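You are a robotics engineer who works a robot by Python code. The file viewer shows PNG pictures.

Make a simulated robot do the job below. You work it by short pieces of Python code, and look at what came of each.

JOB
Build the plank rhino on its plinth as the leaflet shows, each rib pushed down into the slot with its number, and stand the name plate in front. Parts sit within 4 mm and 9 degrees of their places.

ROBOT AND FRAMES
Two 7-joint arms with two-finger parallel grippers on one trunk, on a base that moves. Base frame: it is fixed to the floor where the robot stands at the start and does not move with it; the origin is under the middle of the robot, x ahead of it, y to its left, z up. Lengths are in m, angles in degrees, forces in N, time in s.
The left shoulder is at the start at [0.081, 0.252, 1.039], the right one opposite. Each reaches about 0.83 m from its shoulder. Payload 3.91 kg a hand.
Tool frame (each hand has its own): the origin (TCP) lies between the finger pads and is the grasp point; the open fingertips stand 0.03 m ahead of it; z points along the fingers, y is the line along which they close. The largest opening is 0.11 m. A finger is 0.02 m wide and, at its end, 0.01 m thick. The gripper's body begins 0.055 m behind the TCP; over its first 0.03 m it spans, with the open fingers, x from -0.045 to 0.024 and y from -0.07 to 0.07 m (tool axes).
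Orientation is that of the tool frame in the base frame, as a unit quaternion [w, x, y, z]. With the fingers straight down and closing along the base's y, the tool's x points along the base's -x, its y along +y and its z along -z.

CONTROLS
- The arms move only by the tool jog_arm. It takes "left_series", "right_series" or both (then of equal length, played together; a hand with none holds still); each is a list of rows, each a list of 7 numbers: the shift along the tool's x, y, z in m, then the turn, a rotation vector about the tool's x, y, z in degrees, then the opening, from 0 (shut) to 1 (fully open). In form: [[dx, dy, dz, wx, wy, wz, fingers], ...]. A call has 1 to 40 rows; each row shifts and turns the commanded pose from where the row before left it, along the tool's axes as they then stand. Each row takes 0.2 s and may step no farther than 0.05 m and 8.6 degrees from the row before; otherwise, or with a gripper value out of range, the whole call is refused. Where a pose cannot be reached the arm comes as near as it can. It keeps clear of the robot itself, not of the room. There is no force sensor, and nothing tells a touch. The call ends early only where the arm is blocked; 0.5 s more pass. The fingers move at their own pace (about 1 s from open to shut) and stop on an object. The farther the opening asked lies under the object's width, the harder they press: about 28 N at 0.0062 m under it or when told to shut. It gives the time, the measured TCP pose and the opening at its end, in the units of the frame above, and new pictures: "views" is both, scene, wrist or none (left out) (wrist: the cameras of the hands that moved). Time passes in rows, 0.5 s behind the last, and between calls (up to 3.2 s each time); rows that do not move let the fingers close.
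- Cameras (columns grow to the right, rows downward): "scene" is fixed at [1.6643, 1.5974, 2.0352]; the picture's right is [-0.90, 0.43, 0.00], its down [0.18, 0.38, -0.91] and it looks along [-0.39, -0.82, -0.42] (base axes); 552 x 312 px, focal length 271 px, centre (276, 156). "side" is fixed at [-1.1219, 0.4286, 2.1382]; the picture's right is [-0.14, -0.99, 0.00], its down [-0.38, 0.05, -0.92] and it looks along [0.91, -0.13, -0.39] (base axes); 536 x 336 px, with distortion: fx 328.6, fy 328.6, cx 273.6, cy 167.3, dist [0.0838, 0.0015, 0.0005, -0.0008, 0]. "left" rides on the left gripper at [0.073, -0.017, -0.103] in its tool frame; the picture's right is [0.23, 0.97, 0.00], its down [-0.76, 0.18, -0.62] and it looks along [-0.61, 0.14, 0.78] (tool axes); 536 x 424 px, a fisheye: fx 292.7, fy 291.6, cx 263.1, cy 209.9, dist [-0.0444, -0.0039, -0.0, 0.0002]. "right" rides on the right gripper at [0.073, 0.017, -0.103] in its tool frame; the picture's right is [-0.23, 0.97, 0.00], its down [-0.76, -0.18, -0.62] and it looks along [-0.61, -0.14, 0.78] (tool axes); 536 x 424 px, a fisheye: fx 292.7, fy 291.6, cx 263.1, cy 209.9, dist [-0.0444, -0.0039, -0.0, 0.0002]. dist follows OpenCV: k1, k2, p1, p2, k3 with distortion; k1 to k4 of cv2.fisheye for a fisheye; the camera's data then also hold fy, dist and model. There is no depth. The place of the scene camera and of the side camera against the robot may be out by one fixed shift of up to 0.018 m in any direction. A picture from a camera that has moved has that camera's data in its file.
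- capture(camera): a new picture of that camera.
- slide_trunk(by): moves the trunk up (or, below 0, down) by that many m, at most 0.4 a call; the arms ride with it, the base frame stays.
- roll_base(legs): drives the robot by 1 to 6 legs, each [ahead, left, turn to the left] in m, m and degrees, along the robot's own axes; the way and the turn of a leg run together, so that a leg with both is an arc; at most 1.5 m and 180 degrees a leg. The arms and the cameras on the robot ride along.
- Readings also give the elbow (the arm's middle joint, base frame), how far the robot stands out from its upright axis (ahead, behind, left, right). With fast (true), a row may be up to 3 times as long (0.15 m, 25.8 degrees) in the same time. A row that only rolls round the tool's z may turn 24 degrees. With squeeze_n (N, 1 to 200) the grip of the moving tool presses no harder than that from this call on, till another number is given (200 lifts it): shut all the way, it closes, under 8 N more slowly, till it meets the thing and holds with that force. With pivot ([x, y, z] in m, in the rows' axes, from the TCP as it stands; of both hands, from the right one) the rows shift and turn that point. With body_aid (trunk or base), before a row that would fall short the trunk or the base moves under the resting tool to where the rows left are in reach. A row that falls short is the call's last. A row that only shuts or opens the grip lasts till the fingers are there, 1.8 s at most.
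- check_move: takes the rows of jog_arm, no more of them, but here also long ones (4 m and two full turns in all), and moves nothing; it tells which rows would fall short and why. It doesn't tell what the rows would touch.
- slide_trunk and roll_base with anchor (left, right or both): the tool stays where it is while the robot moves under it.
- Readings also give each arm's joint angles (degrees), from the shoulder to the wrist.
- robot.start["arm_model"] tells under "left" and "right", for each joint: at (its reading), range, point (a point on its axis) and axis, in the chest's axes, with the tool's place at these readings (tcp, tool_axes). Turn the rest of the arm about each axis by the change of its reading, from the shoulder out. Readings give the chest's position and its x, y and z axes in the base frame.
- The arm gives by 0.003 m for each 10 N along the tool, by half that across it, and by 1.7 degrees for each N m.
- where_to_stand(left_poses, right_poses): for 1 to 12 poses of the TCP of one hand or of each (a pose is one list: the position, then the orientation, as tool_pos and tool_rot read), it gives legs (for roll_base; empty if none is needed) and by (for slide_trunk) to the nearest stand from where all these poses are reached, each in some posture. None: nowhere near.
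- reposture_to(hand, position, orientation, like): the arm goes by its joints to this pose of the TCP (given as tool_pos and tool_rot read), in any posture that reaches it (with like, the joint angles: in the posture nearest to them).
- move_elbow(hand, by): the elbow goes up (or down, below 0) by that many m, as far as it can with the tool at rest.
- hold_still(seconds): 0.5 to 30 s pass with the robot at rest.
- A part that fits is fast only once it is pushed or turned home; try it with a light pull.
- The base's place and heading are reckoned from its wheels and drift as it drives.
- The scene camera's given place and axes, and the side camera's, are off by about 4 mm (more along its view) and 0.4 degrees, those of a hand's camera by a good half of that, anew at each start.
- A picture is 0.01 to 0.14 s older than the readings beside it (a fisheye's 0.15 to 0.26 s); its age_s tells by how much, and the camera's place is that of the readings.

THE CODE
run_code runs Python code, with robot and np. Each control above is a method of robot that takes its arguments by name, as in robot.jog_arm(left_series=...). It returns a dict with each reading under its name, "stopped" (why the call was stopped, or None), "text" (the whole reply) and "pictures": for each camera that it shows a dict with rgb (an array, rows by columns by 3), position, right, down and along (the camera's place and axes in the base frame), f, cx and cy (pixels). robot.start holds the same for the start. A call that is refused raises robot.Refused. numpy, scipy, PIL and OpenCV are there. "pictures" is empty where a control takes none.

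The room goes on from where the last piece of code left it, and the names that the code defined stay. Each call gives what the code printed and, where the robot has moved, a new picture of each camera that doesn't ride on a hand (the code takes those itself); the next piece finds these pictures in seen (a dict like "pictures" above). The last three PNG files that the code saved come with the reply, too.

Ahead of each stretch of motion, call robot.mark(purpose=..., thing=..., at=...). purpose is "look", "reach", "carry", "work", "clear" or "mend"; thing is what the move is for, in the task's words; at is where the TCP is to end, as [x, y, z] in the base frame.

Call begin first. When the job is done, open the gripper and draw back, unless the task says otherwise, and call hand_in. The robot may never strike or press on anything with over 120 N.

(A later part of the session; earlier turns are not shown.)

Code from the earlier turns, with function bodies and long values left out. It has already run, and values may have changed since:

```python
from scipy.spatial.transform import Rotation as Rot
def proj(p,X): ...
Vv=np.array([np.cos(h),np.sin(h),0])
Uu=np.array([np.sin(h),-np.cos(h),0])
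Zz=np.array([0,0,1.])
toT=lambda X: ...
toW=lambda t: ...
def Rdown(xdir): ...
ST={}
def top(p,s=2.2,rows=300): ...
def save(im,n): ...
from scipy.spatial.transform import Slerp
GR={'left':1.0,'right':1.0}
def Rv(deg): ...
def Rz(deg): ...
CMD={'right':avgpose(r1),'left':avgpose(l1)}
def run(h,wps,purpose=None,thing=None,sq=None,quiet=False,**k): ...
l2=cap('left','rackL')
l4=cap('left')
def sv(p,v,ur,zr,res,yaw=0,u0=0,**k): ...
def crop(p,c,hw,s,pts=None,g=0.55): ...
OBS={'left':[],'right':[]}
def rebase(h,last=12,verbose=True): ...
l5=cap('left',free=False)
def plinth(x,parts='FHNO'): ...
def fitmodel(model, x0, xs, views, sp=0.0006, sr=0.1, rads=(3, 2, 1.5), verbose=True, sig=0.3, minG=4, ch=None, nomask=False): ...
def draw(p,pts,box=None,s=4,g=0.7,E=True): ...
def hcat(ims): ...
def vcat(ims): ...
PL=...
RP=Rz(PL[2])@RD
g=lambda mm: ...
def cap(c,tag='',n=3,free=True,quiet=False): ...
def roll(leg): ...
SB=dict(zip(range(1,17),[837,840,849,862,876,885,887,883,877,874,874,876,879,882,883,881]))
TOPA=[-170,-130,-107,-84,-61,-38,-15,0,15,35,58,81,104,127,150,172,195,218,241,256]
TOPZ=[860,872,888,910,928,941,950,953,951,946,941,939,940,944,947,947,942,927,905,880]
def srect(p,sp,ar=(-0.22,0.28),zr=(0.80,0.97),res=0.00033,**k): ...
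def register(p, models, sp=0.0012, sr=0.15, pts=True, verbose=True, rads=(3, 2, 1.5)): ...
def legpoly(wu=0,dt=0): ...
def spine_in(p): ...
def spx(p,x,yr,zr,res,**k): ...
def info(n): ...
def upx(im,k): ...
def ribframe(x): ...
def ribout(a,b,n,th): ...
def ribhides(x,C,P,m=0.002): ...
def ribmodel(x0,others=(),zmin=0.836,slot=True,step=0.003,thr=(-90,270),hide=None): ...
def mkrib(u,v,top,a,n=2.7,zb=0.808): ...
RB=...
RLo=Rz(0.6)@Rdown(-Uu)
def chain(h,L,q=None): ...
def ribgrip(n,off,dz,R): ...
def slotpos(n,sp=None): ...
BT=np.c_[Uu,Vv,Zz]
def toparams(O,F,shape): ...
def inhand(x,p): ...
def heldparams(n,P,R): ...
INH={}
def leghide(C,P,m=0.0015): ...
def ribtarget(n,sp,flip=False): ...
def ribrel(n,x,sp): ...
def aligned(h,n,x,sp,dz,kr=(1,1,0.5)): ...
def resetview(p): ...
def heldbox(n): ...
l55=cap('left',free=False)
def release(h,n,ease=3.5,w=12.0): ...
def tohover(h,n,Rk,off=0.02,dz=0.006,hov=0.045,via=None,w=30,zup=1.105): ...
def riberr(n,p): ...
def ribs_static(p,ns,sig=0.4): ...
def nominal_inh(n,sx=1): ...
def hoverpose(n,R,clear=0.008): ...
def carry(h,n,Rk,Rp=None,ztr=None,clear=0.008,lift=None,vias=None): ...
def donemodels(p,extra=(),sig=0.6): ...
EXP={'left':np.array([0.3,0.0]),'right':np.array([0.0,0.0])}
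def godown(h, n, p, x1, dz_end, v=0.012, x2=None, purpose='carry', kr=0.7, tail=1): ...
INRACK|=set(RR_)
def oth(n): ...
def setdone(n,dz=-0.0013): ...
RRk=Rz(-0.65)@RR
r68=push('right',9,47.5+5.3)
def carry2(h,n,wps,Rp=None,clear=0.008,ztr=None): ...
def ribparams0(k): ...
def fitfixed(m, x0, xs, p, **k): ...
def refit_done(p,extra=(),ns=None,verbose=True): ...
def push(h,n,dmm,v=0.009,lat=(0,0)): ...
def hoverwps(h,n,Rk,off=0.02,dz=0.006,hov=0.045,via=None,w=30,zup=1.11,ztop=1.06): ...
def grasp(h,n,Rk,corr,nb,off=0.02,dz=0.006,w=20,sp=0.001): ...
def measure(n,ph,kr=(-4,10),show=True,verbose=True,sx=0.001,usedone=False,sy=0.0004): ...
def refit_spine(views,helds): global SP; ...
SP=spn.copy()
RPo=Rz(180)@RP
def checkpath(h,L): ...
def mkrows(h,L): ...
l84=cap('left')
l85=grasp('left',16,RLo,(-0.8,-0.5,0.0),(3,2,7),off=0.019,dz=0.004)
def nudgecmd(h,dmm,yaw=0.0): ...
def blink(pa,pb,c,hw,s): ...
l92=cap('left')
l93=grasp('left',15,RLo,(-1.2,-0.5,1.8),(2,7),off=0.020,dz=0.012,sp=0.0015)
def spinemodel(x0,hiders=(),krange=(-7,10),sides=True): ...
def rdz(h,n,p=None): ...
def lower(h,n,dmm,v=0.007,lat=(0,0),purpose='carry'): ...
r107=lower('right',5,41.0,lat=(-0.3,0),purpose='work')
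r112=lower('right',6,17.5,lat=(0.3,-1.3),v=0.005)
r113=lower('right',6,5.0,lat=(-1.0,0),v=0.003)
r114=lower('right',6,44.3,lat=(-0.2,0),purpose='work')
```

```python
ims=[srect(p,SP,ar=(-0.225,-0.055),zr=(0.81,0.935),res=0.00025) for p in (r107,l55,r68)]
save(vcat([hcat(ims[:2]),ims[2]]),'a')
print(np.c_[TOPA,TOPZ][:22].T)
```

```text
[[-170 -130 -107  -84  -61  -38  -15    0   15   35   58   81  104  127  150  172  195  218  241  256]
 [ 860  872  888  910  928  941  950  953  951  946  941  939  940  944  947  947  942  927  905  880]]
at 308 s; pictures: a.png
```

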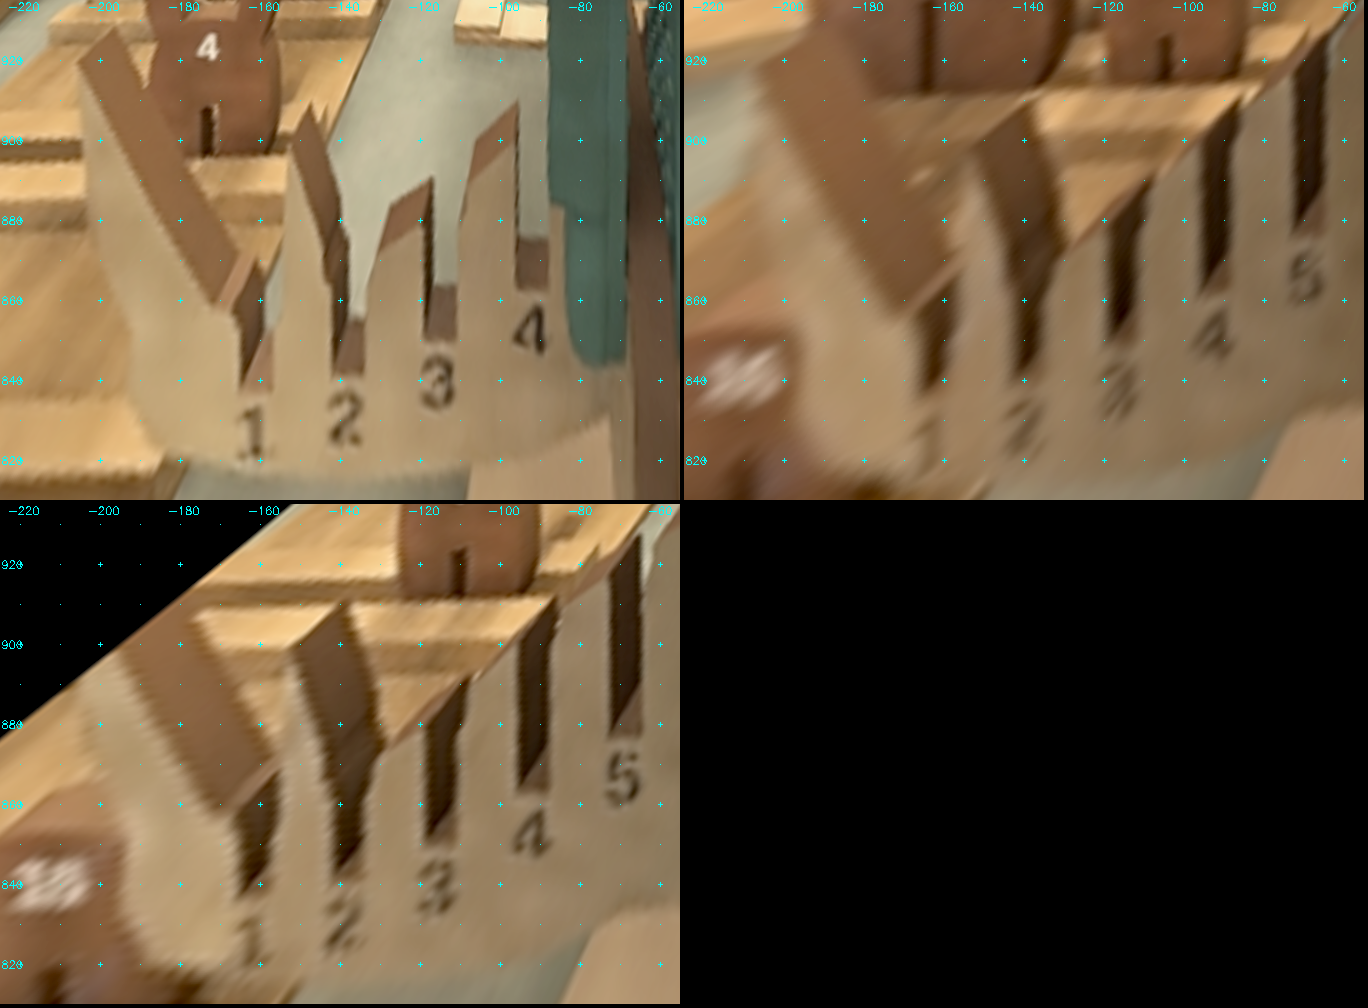

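```python
SB[2]=841; SB[3]=850; SB[4]=862.5
R1=Rv(15)@RRk; print((R1[:,2]@BT).round(3),(R1[:,0]@BT).round(3))
O1,F1=ribframe(RB[1]); G1=O1+Rz(-0.65)@Uu*0.0244+Zz*0.0354; print(toT(G1))
release('right',6,ease=2.3,w=12.0); setdone(6,-0.001)
P,R=CMD['right']
wp=[(np.r_[P[:2],1.11],R,GR['right'],0.02),(toW([0.07,0.115,1.125]),Rz(-45)@RP,GR['right'],0.12),(np.r_[G1[:2],1.09]+Uu*0.008,R1,g(28),0.05),(G1+Zz*0.04,R1,g(28))]
run('right',wp,'reach','rib 1',tail=2)
r115=cap('right')
register(r115,ribs_static(r115,(1,))+[plinth(PL,'O')+(1.0,False)],pts=False,sp=0.002,sr=0.15,rads=(4,3,2,1.5))
print('R',np.round((r115['P']-CMD['right'][0])@BT*1000,1))
save(top(r115,2.0,260),'a'); save(draw(r115,np.concatenate([m[0] for m in ribs_static(r115,(1,))]),s=8),'b')
```

```text
[-0.259  0.    -0.966] [-0.966  0.011  0.259]
[0.2629 0.1212 0.8658]
right T=[-0.1357  0.089   1.029 ] w=0.0123 q=[ 116  -10 -102   96  -80   76  -77] err(mm)=[ 0.3 -0.1  0. ] rot=[ 0.03  0.2  -0.09]
right T=[0.2623 0.1212 0.9028] w=0.0282 q=[ 103   66 -119  124  -99   53  -32] err(mm)=[-0.7 -0.  -3. ] rot=[ 0.23  0.22 -0.03]
 cap right 196 pose-cmd [-0.2 -0.1 -2.3] [ 0.21  0.23 -0.02]
  reg 196 right [23, 27] med 0.19 pts 0  [-0.1   0.71  0.81  0.08 -0.02 -0.07] sd [0.22 0.19 0.7 ]
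R [-0.6  0.4 -1.5]
at 314 s; pictures: scene, side, a.png, b.png
```

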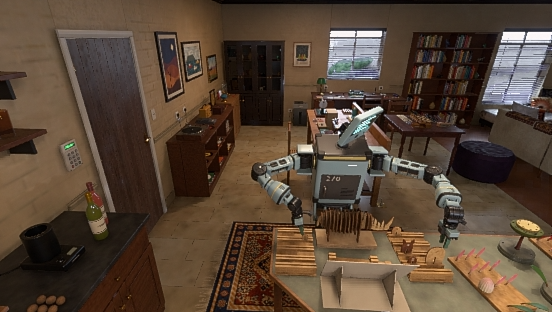

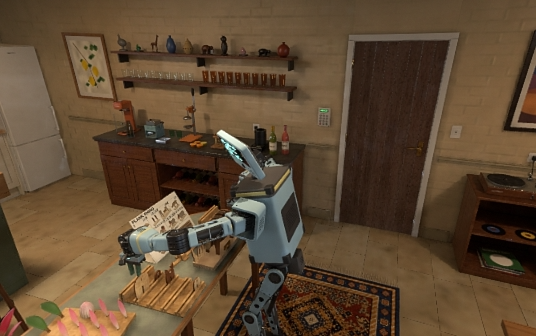

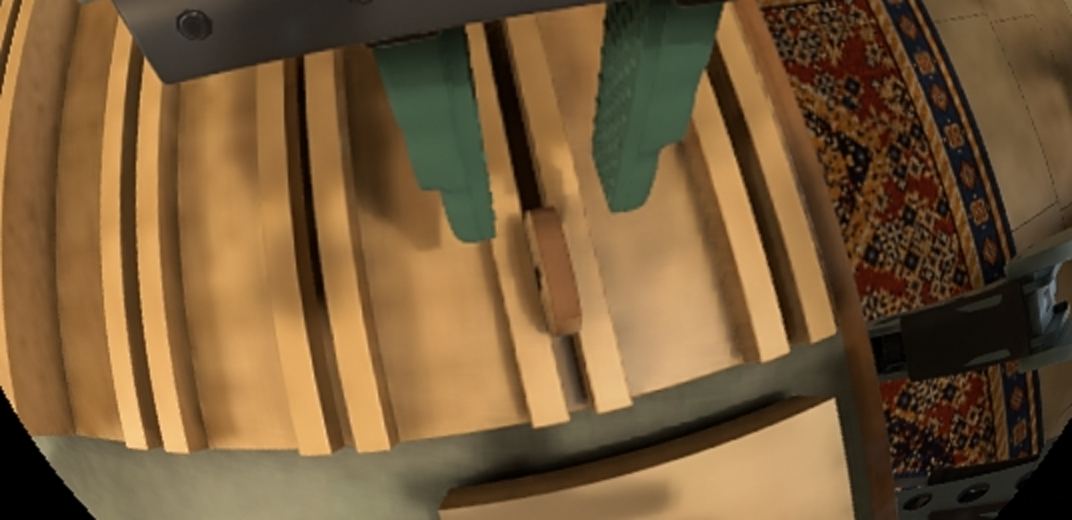

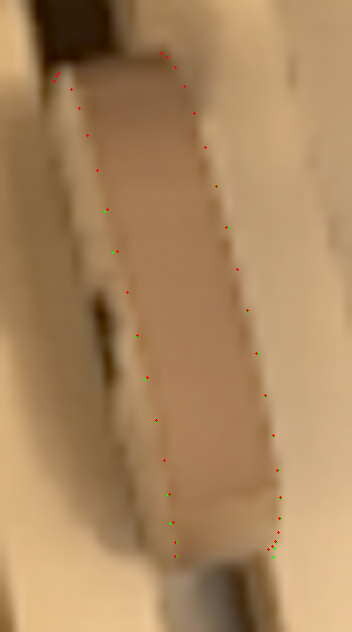

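```python
print(len(OBS['left'])); rebase('left',last=7)
l116=cap('left'); register(l116,ribs_static(l116,(7,2,3)),pts=False,sp=0.002,sr=0.15,rads=(4,3,2,1.5))
c=(l116['P']-CMD['left'][0])@BT*1000; print(c.round(1))
l117=grasp('left',7,RLo,tuple(c*0.6),(3,),off=0.020,dz=0.008)
P=CMD['left'][0]
l118=carry2('left',7,[(np.r_[P[:2],1.10],RLo,0.0,0.06),(toW([-0.40,0.235,1.185]),Rz(-28)@RLo,0.0,0.08),(toW([-0.22,0.14,1.213]),Rz(-80)@RLo,0.0,0.07)],Rp=RPo,clear=0.012,ztr=1.213)
x1=measure(7,l118,kr=(-7,6))
m=ribmodel(x1,(),zmin=0,slot=False,step=0.002)
save(crop(l118,(268,120),50,9,pts=np.r_[proj(l118,m(x1,l118)[0]),proj(l118,spinemodel(SP,[x1],krange=(-4,3))(SP,l118)[0])]),'c')
```

```text
7
rebase left [-0.36  0.2   0.05] [-0.01  0.12 -0.04] res 1.68
 cap left 197 pose-cmd [-1.3  3.9 -0.1] [-0.19 -0.13  0.1 ]
  reg 197 left [69, 0, 52] med 0.14 pts 0  [-0.79 -0.63  0.38 -0.04  0.02  0.04] sd [0.31 0.22 0.59]
[-1.7  3.   0.3]
left T=[-0.5061  0.294   0.9463] w=0.0070 q=[ 104   60 -109   71   97  -72  -79] err(mm)=[ 0.3 -0.4 -2.6] rot=[ 0.03 -0.11  0.18]
 cap left 198 pose-cmd [-0.3 -0.2 -1.8] [ 0.03 -0.08  0.13]
  reg 198 left [27] med 0.14 pts 0  [-0.46 -0.07 -0.07  0.    0.01 -0.02] sd [0.51 0.97 0.97]
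P [-0.5071  0.2939  0.947 ] plan [-0.5073  0.2962  0.9491]
  view 198 left 87 / 212 med 0.07 [-0.  0.  0. -0. -0. -0.]
shift [ 0.0004 -0.0016  0.0608  0.6201 -0.0001] INH [-20.    0.5  73. ] [-0.52  0.07 -0.05]
left T=[-0.1126  0.1272  1.1907] w=0.0071 q=[129  34 -91 118 115 -91 -96] err(mm)=[ 0.2 -1.  -0.7] rot=[-0.06 -0.1   0.06]
 cap left 199 pose-cmd [-1.1 -0.4 -0.7] [-0.03 -0.17  0.06]
  reg 199 left [163, 75] med 0.25 pts 0  [ 2.11  0.43  0.66  0.03  0.17 -0.22] sd [0.25 0.31 0.29]
in hand [-20.5  -0.5  73. ] [ 0.19 -0.    0.19] sd x 0.13
hand cam REL [  0.24   0.5  143.33] [-0.13  0.18 -0.25] err (array([0.5, 0.9, 0. ]), array([-0.08, -0.01, -0.16]))
at 320 s; pictures: scene, side, b.png, a.png, c.png
```

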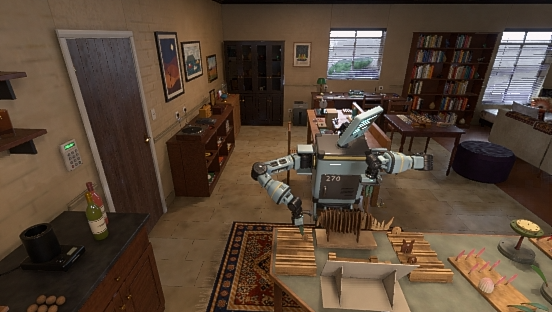

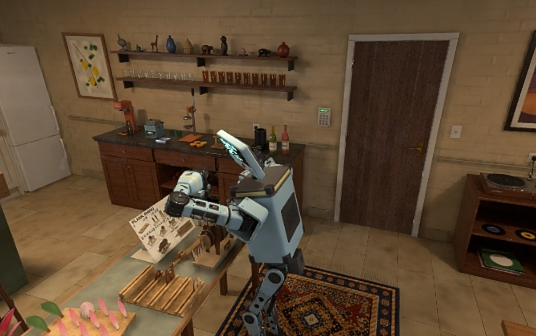

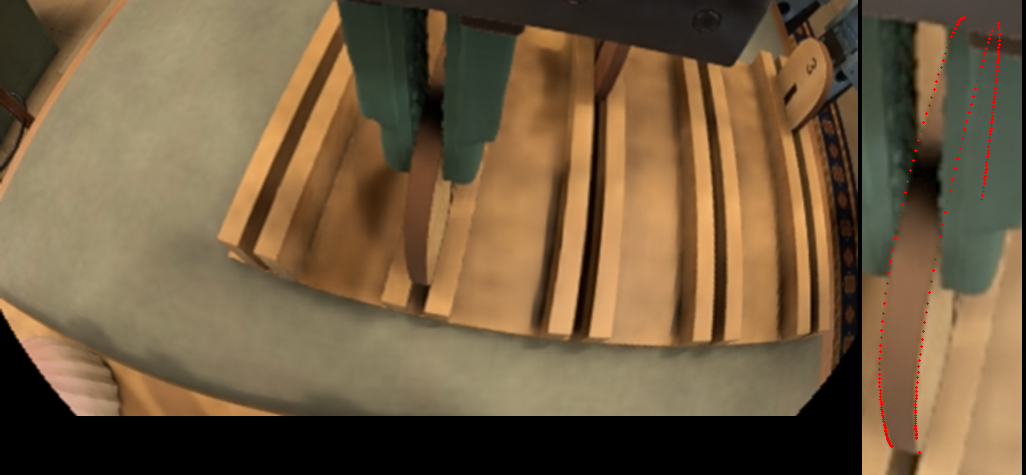

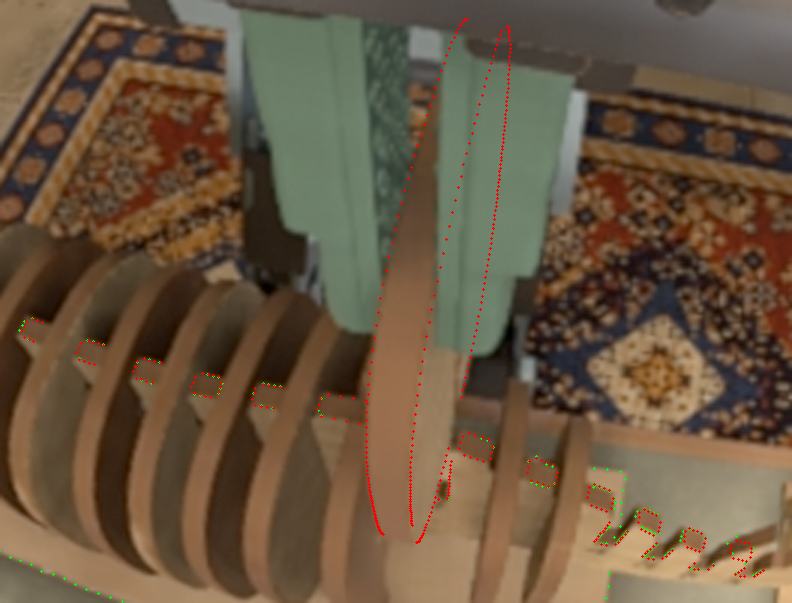

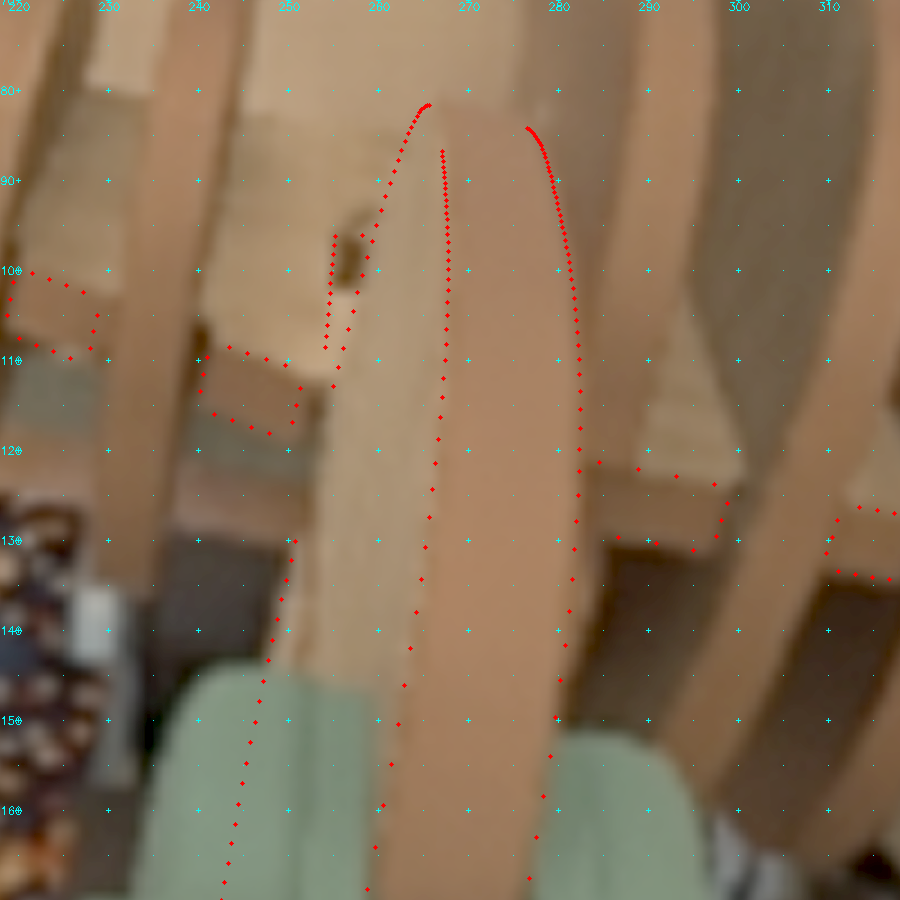

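```python
EXP['left']=np.array([0.3,1.4])
godown('left',7,l118,x1,0.076,v=0.011,tail=2)
l119=cap('left'); x1=measure(7,l119,kr=(-7,6)); print(rdz('left',7,l119))
```

```text
corr [-0.04 -1.  ] from dz 143.3
left T=[-0.1123  0.1277  1.1254] w=0.0071 q=[125  34 -96 123 107 -86 -93] err(mm)=[0.8 0.6 1.3] rot=[-0.01 -0.19  0.11]
 cap left 200 pose-cmd [0.2 0.6 1.5] [-0.03 -0.15  0.1 ]
  reg 200 left [144, 70] med 0.35 pts 0  [ 1.37  0.25  1.16 -0.04  0.24 -0.23] sd [0.2  0.24 0.22]
in hand [-20.4  -0.3  73. ] [ 0.22  0.   -0.19] sd x 0.13
hand cam REL [ 1.18  0.01 78.66] [-0.15  0.14  0.26] err (array([1.2, 1.2, 2.7]), array([-0.19,  0.04, -0.14]))
77.5
at 322 s; pictures: scene, side, a.png
```

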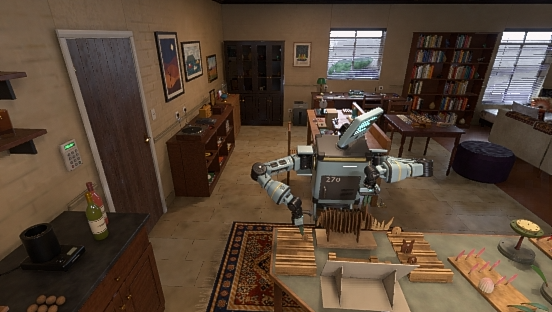

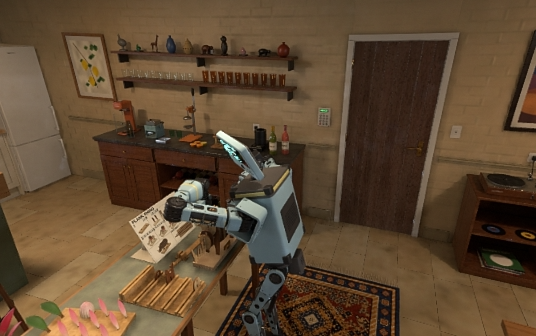

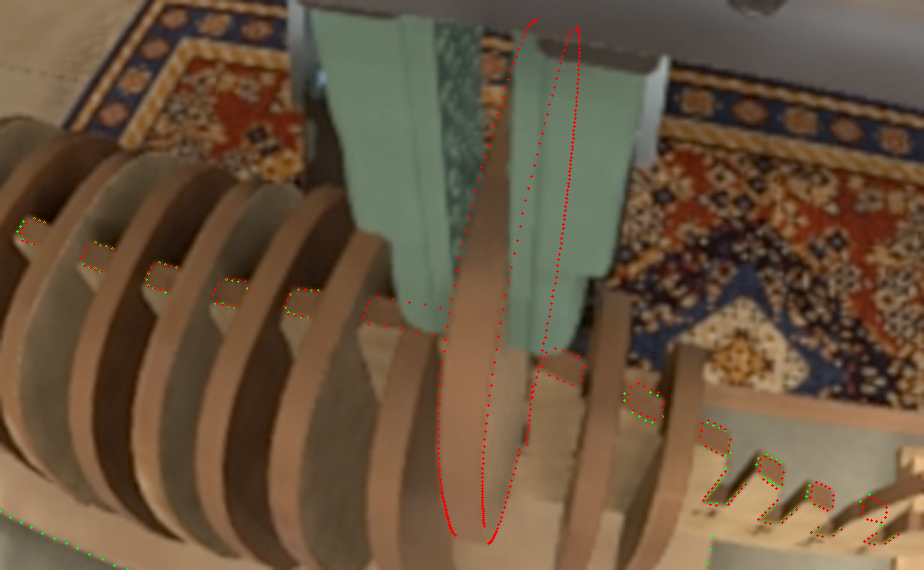

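```python
l120=lower('left',7,24.5,lat=(-0.9,0),v=0.006)
x1=measure(7,l120,kr=(-7,6))
```

```text
left T=[-0.1119  0.1275  1.0997] w=0.0071 q=[122  34 -98 124 104 -84 -92] err(mm)=[2.  0.4 0.1] rot=[ 0.05 -0.09  0.11]
 cap left 201 pose-cmd [1.6 0.6 0.1] [-0.01 -0.07  0.09]
reading dz 51.7 51.6
  reg 201 left [137, 71] med 0.34 pts 0  [-0.16  1.23  1.62 -0.21  0.18 -0.22] sd [0.17 0.21 0.18]
in hand [-20.4  -0.3  73.1] [ 0.21  0.   -0.18] sd x 0.12
hand cam REL [-0.08 -0.1  53.28] [-0.24  0.07  0.25] err (array([0.9, 1.2, 1.8]), array([-0.28, -0.02, -0.13]))
at 324 s; pictures: scene, side, a.png
```

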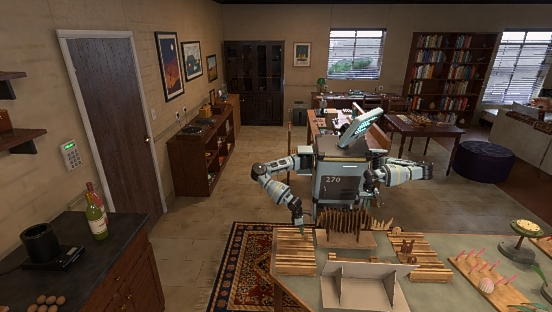

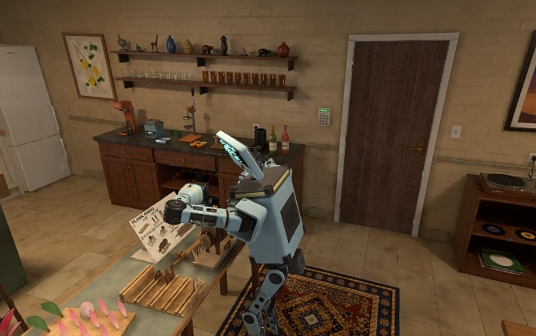

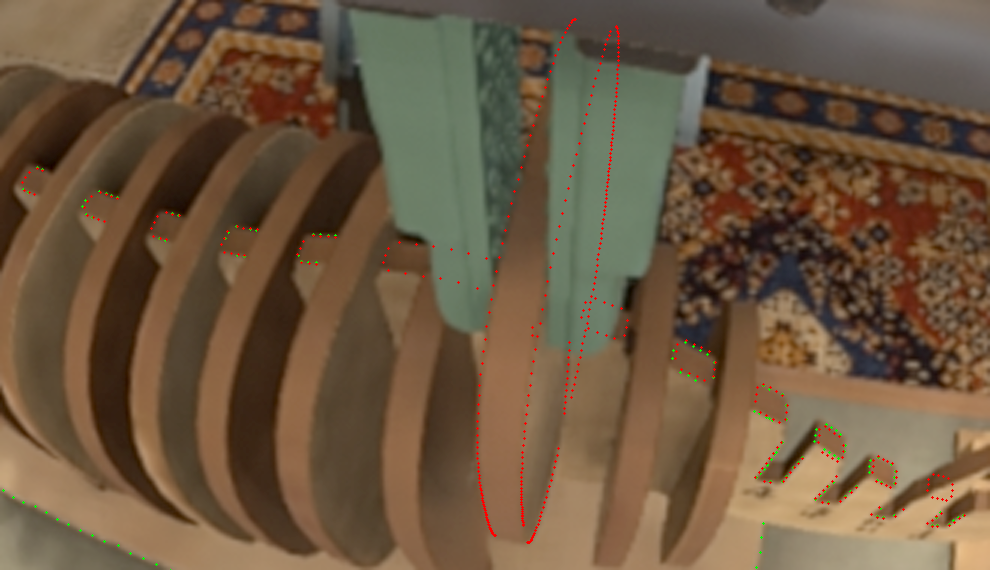

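```python
l121=lower('left',7,55.6,v=0.008,purpose='work')
x1=measure(7,l121,kr=(-7,6))
x4=RB[4].copy(); x4[0]=-0.3656; x4[1]=0.2158
m=ribmodel(x4,[RB[k] for k in (2,3)],zmin=0.834,step=0.002,hide=lambda p,P:(P[:,2]>0.887)&(np.abs((P-ribframe(x4)[0])@Uu)>0.011))
r=fitmodel(m,x4,np.array([0.003,0.002,0.3,0.5,0.003,0.003,0.003,0.02,0]),[l84,l85,l92,l93,l4,l5,l2],rads=(3,2,1.5),sp=0.0008,sr=0.12)
print(np.round(r[0],4)); RB[4]=r[0]
ims=[sv(p,RB[4][1]+s,(-0.41,-0.32),(0.82,0.95),0.0003,yaw=0.6,u0=-0.366) for p,s in ((l84,-0.004),(l92,0.004),(l93,0.004),(l4,0.004))]
save(hcat(ims),'b')
```

```text
left T=[-0.113   0.1276  1.0472] w=0.0071 q=[ 116   34 -102  125   96  -80  -91] err(mm)=[0.9 0.5 3.2] rot=[-0.36 -0.11  0.02]
 cap left 202 pose-cmd [0.2 0.7 3.3] [-0.4  -0.1   0.03]
reading dz -0.8 -0.8
  reg 202 left [111, 65] med 0.35 pts 0  [ 1.02  0.76  1.18 -0.08  0.19 -0.22] sd [0.12 0.15 0.12]
in hand [-20.2  -0.3  73.2] [ 0.2   0.   -0.12] sd x 0.11
hand cam REL [-0.27  0.04  0.43] [-0.52  0.1   0.14] err (array([0.7, 1.2, 4.7]), array([-0.56,  0.03, -0.19]))
  view 163 left 78 / 114 med 0.11 [ 0.48  0.31 -0.65  0.09  0.01  0.06]
  view 164 left 79 / 120 med 0.17 [-0.03  0.44  0.46  0.01 -0.03  0.01]
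  view 172 left 94 / 100 med 0.06 [-1.24 -0.17  0.57 -0.05  0.07 -0.08]
  view 173 left 100 / 105 med 0.06 [ 0.57  0.74  0.25  0.03  0.04 -0.01]
  view 15 left 81 / 91 med 0.06 [ 0.43 -0.05 -0.26  0.02 -0.06  0.02]
  view 21 left 86 / 92 med 0.08 [ 0.22 -0.4  -0.76  0.02 -0.01 -0.  ]
  view 12 left 83 / 92 med 0.06 [-0.41 -0.78  0.55 -0.14 -0.   -0.06]
[-0.3652  0.2152  0.6987 -0.1064  0.8528  0.0327  0.0476  2.8038  0.    ]
at 326 s; pictures: scene, side, a.png, b.png
```

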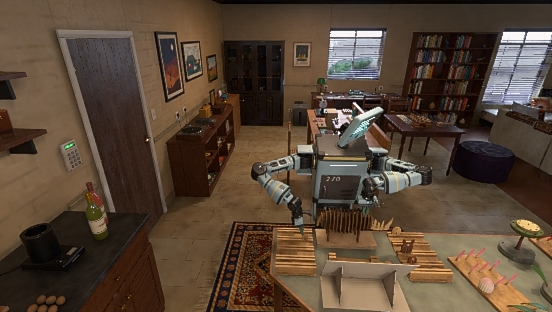

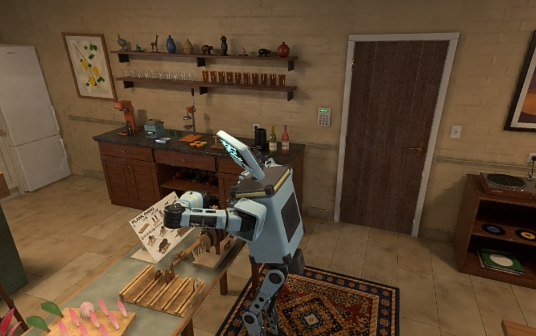

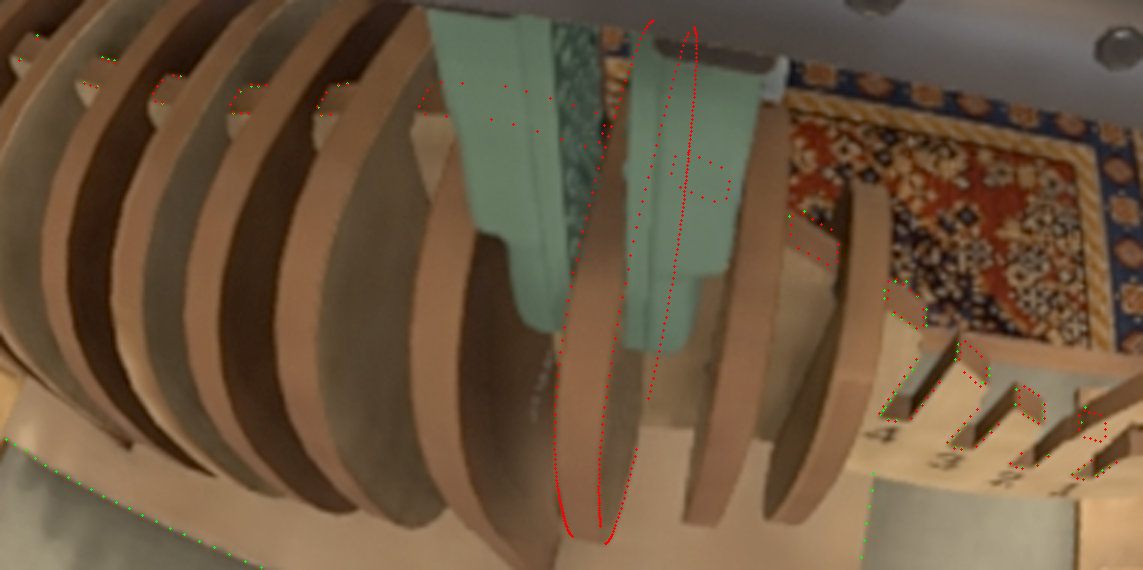

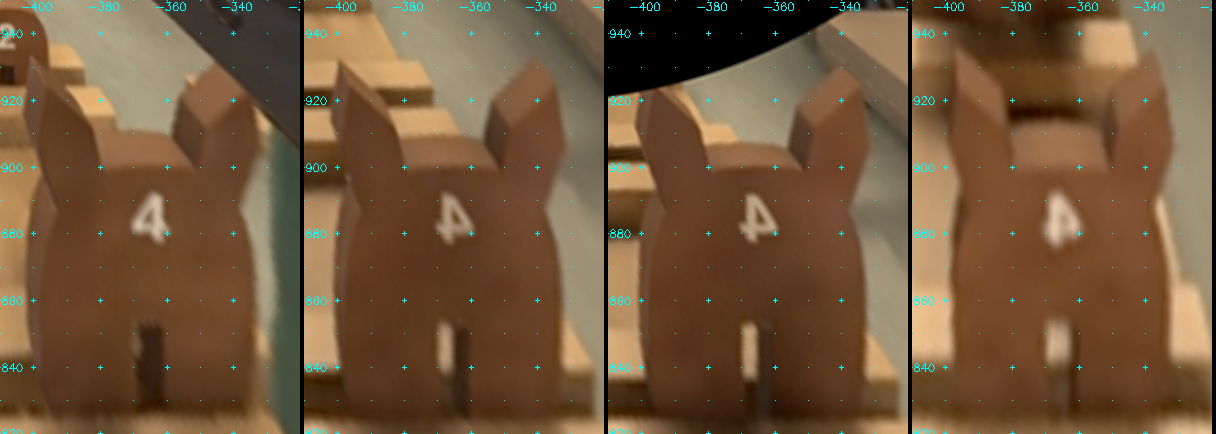

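```python
RP1=RP@RRk.T@R1; print((RP1[:,2]@BT).round(3),(RP1[:,0]@BT).round(3))
g1=toT(G1)
for s in (0.055,0.065,0.075,0.085):
    u=-0.2513+s
    L=[(g1,R1),(g1+[0.005,0,0.26],R1),([0.05,0.14,1.14],RP1),([u+0.06,0.134,1.13],RP1),([u,0.134,1.085],RP1),([u,0.134,0.955],RP1)]
    print(s,robot.check_move(right_series=mkrows('right',L))['text'][:130])
print(ST['robot x, y, heading'])
```

```text
[ 0.    -0.259 -0.966] [-0.011 -0.966  0.259]
0.055 right hand would fall short: row 4, 5, 6 (row 4: the arm would meet the other arm; short by 0.118 m and 0.0 degrees; no clear post
0.065 right hand would fall short: row 4, 5, 6 (row 4: the arm would meet the other arm; short by 0.109 m and 0.0 degrees; no clear post
0.075 right hand would fall short: row 4, 5, 6 (row 4: the arm would meet the other arm; short by 0.1 m and 0.0 degrees; no clear postur
0.085 right hand would fall short: row 4, 5, 6 (row 4: the arm would meet the other arm; short by 0.089 m and 0.0 degrees; no clear post
[0.543, 0.2389, 61.2]
at 326 s; pictures: scene, side
```

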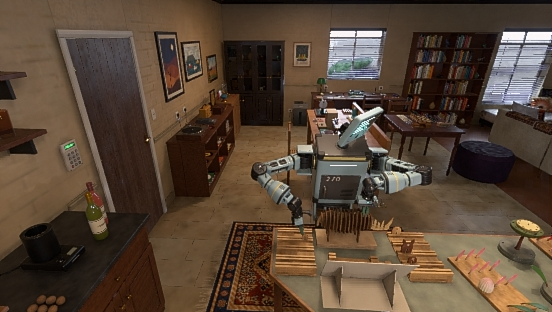

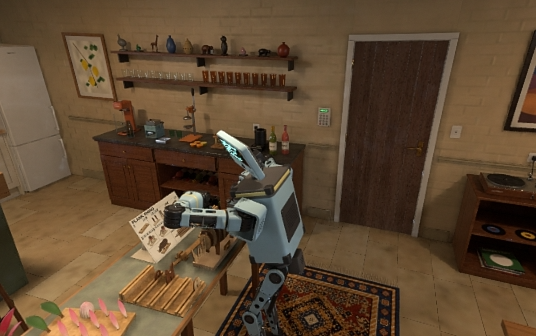

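```python
release('left',7,ease=3.0,w=11.5); setdone(7,-0.0005)
def gripat(n,off,h,R):
    O,F=ribframe(RB[n]); return O+R[:,0]*off+Zz*h
G2=gripat(2,0.0178,0.039,RLo); print(toT(G2))
P,R=CMD['left']; Wt=G2+Zz*0.045+Uu*0.075
wp=[(np.r_[P[:2],1.11],R,GR['left'],0.02),(toW([-0.21,0.21,1.12]),Rz(50)@RPo,GR['left'],0.08),(np.r_[Wt[:2],1.05],RLo,g(28),0.05),(Wt,RLo,g(28))]
run('left',wp,'reach','rib 2',tail=1)
l122=cap('left')
for s in (0.065,0.075,0.085):
    u=-0.2513+s
    L=[(g1,R1),(g1+[0.005,0,0.26],R1),([0.05,0.14,1.14],RP1),([u+0.06,0.134,1.13],RP1),([u,0.134,1.085],RP1),([u,0.134,0.955],RP1)]
    print(s,robot.check_move(right_series=mkrows('right',L))['text'][:130])
save(top(l122,2.0,260),'a')
```

```text
left T=[-0.1126  0.1287  1.047 ] w=0.0119 q=[ 116   34 -102  125   95  -80  -91] err(mm)=[1.4 1.6 0. ] rot=[ 0.25 -0.21  0.11]
[-0.3835  0.2974  0.8773]
left T=[-0.3072  0.2984  0.922 ] w=0.0280 q=[ 105   45 -113   87   92  -68  -48] err(mm)=[ 1.3  1.  -0.3] rot=[ 0.25 -0.05  0.32]
 cap left 203 pose-cmd [ 1.4  1.  -0.5] [0.25 0.01 0.24]
0.065 right hand would fall short: row 5, 6 (row 5: the arm would meet the robot's body; short by 0.017 m and 0.0 degrees; no clear post
0.075 every row is in reach
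0.085 every row is in reach
at 331 s; pictures: scene, side, a.png
```

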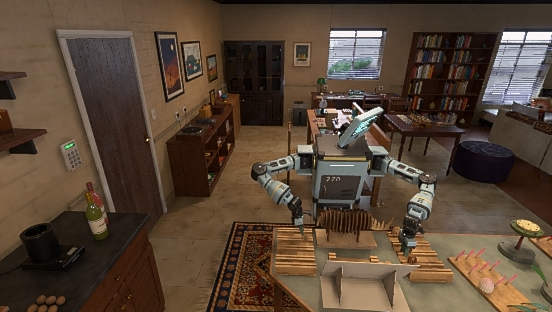

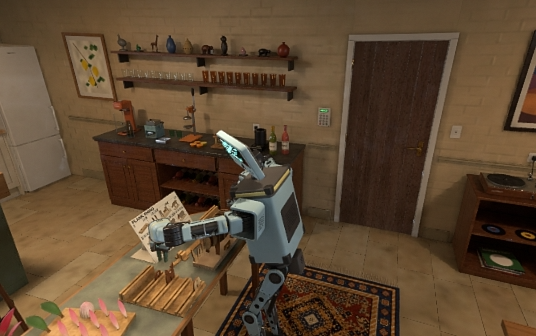

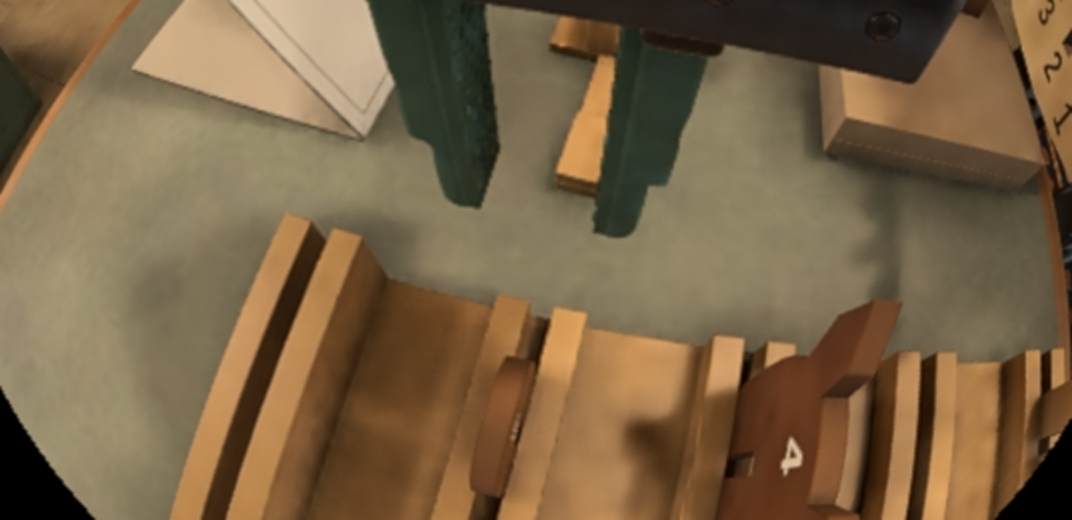

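```python
def grasp2(h,n,G,Rk,corr,models,w=18,sp=0.001,box=None):
    run(h,[(G-BT@np.array(corr)/1000,Rk,g(w))],'reach','rib %d'%n,v=0.014,grip=0.0,tail=1)
    p=cap(h,free=False)
    O,F=ribframe(RB[n]); c=p['R'].T@(O-p['P'])
    p['held']=(c[0]-RB[n][5]-0.004,c[0]+RB[n][5]+0.004,0.0,c[2]+RB[n][6]+0.003)
    L=models(p)
    if L: register(p,L,pts=False,sp=sp,sr=0.1)
    print('P',toT(p['P']),'plan',toT(G)); del p['held']
    m=ribmodel(RB[n],oth(n),slot=False,step=0.0015,zmin=0.832,hide=(earhide(RB[n]) if n==4 else None))
    r=fitfixed(m,RB[n],np.array([0.001,0.002,0.3,0.5,0.0006,0,0,0,0]),p)
    INH[n]=inhand(r[0],p); print('shift',np.round(r[0]-RB[n],4)[:5],'INH',np.round(INH[n][0]*1000,1),np.round(INH[n][1],3))
    save(hcat([top(p,1.6,260),draw(p,m(r[0],p)[0],s=4)]),'b')
    INRACK.discard(n)
    assert 0.0060<ST[h+'_grip_width']<0.0088
    return p
def earhide(x):
    O,F=ribframe(x)
    return lambda p,P:(((P-O)@F)[:,2]>0.033)
r123=grasp2('right',1,G1,R1,(-0.5,0.4,-1.8),lambda p:[plinth(PL,'O')+(1.0,False)])
```

```text
right T=[0.2633 0.1212 0.8656] w=0.0070 q=[ 100   64 -122  121 -102   48  -32] err(mm)=[-0.1  0.4 -2. ] rot=[0.16 0.08 0.09]
 cap right 204 pose-cmd [-0.1 -0.3 -2.3] [0.12 0.11 0.06]
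  reg 204 right [18] med 0.05 pts 0  [-0.49  0.49  0.12  0.    0.   -0.01] sd [0.55 0.45 0.81]
P [0.2626 0.1206 0.8653] plan [0.2629 0.1212 0.8658]
  view 204 right 47 / 83 med 0.09 [ 0. -0. -0.  0. -0. -0.]
shift [-0.001  -0.0006  0.0222 -0.381   0.    ] INH [15.1 -0.  40.3] [[-0.965  0.004  0.261]
 [ 0.003  1.    -0.005]
 [-0.261 -0.004 -0.965]]
at 333 s; pictures: scene, side, b.png
```

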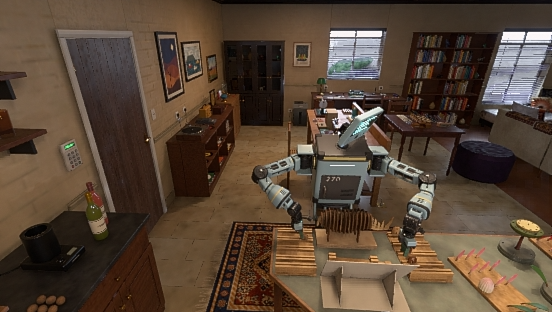

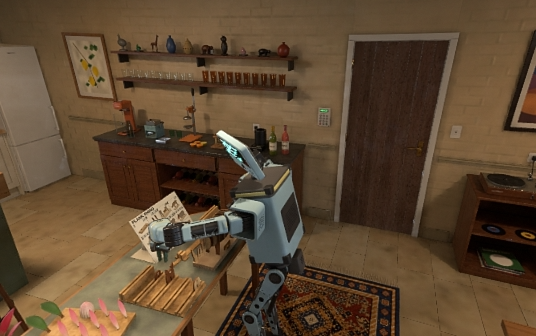

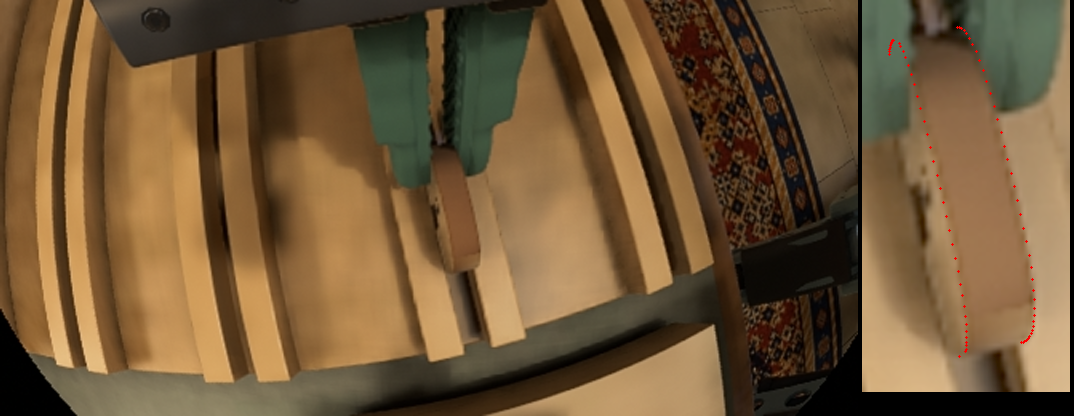

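```python
c,s_=np.cos(np.radians(15)),np.sin(np.radians(15))
INH[1]=(np.array([0.0149,-0.0005,0.0404]),np.array([[-c,0,s_],[0,1,0],[-s_,0,-c]]))
P=CMD['right'][0]
S=Slerp([0,1],Rot.from_matrix([R1,RP1]))
run('right',[(np.r_[P[:2],1.12],R1,0.0,0.05),(toW([0.17,0.13,1.14]),S(0.5).as_matrix(),0.0,0.06),(toW([0.02,0.134,1.14]),RP1,0.0)],'carry','rib 1',tail=1)
r124=cap('right'); l124=cap('left')
save(top(r124,2.0,260),'a')
```

```text
right T=[0.0229 0.1334 1.1372] w=0.0070 q=[120  18 -94 103 -60  90 -96] err(mm)=[ 2.9 -0.6 -2.8] rot=[0.02 0.32 0.25]
 cap right 205 pose-cmd [ 3.1 -0.  -1.9] [0.02 0.28 0.22]
 cap left 206 pose-cmd [ 1.4  0.8 -0.2] [0.25 0.01 0.24]
at 338 s; pictures: scene, side, a.png
```

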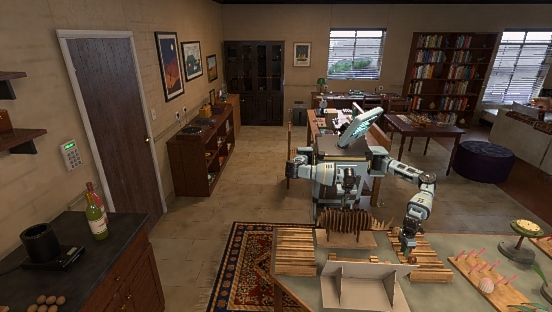

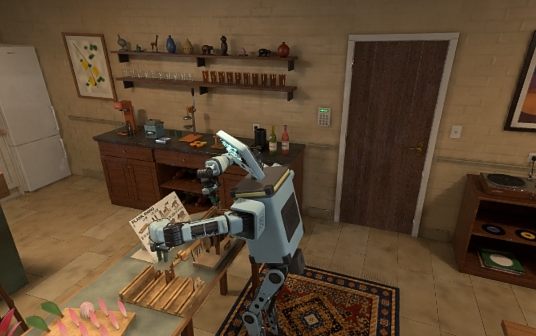

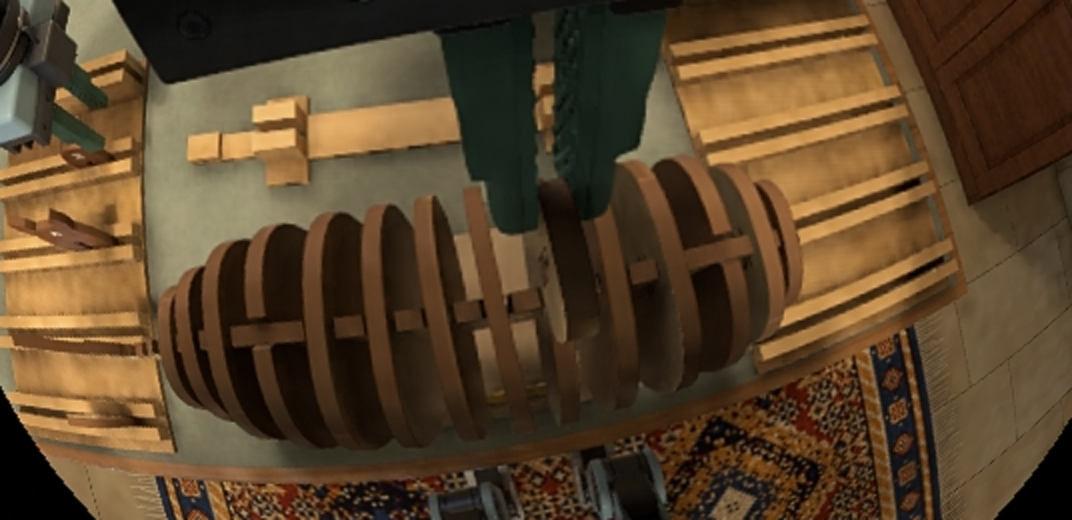

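```python
def roll2(leg,before,purpose,thing,h):
    old={k:(CMD[k][0].copy(),CMD[k][1].copy()) for k in CMD}
    robot.mark(purpose=purpose,thing=thing,at=[float(a) for a in CMD[h][0]-Uu*leg[1]+Vv*leg[0]])
    roll(leg)
    after={k:cap(k,free=False) for k in ('left','right')}
    yaw=np.mean([np.degrees(Rot.from_matrix(after[k]['aR']@before[k]['aR'].T).as_rotvec()[2]) for k in after])
    Q=Rz(yaw); t=np.mean([after[k]['ap']-Q@before[k]['ap'] for k in after],axis=0); t[2]=0
    for k in CMD:
        CMD[k]=(Q@old[k][0]+t,Q@old[k][1]); OBS[k].clear()
        after[k]['cmd']=CMD[k]
        print(k,'yaw %.2f'%yaw,toT(CMD[k][0]),np.round((after[k]['ap']-CMD[k][0])@BT*1000,1))
    return after
aft=roll2([0,0.095,0],{'left':l124,'right':r124},'carry','rib 1','right')
r125=aft['right']; l125=aft['left']
def heldbox(n):
    a=RB[n][5]; c=INH[n][0]; return (c[0]-a-0.003,c[0]+a+0.003,0.0,c[2]+RB[n][6])
x1=measure(1,r124,kr=(-4,10),show=False); x1=measure(1,r125,kr=(-7,8))
```

```text
[0.543, 0.2389, 61.2] [0.4588, 0.2841, 61.4] None
left T=[-0.4016  0.2987  0.9223] w=0.0280 q=[ 105   45 -113   87   92  -68  -48] err(mm)=[ 4.3  3.2 -0. ] rot=[0.22 0.06 0.12]
right T=[-0.0722  0.1334  1.1362] w=0.0070 q=[120  18 -94 103 -60  90 -96] err(mm)=[ 4.6  0.1 -3.8] rot=[0.02 0.32 0.05]
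 cap left 207 pose-cmd [3.6 3.  0. ] [0.23 0.07 0.11]
 cap right 208 pose-cmd [ 4.3  0.2 -3.2] [0.03 0.3  0.06]
right yaw 0.05 [-0.0754  0.1341  1.14  ] [ 2.8 -0.6 -3.2]
left yaw 0.05 [-0.404   0.2972  0.9223] [1.7 1.3 0. ]
  reg 205 right [107, 5] med 0.19 pts 0  [-1.51  0.79 -1.38 -0.02 -0.05 -0.1 ] sd [0.21 0.21 0.26]
in hand [15.1 -0.1 40.5] [-23.49   0.67 178.43] sd x 0.05
hand cam REL [272.51   2.55 176.46] [-0.02  0.5   0.22] err (array([ 1.3, -0. , -3.3]), array([0.03, 0.24, 0.12]))
  reg 208 right [142, 26] med 0.25 pts 0  [ 0.21  0.03  0.97  0.01  0.18 -0.02] sd [0.21 0.17 0.25]
in hand [15.2 -0.2 40.5] [  23.49   -0.43 -178.38] sd x 0.06
hand cam REL [178.76   0.97 177.58] [-0.1   0.56  0.26] err (array([ 2.8, -0.5, -2.2]), array([-0.04,  0.46,  0.19]))
at 340 s; pictures: scene, side, a.png
```

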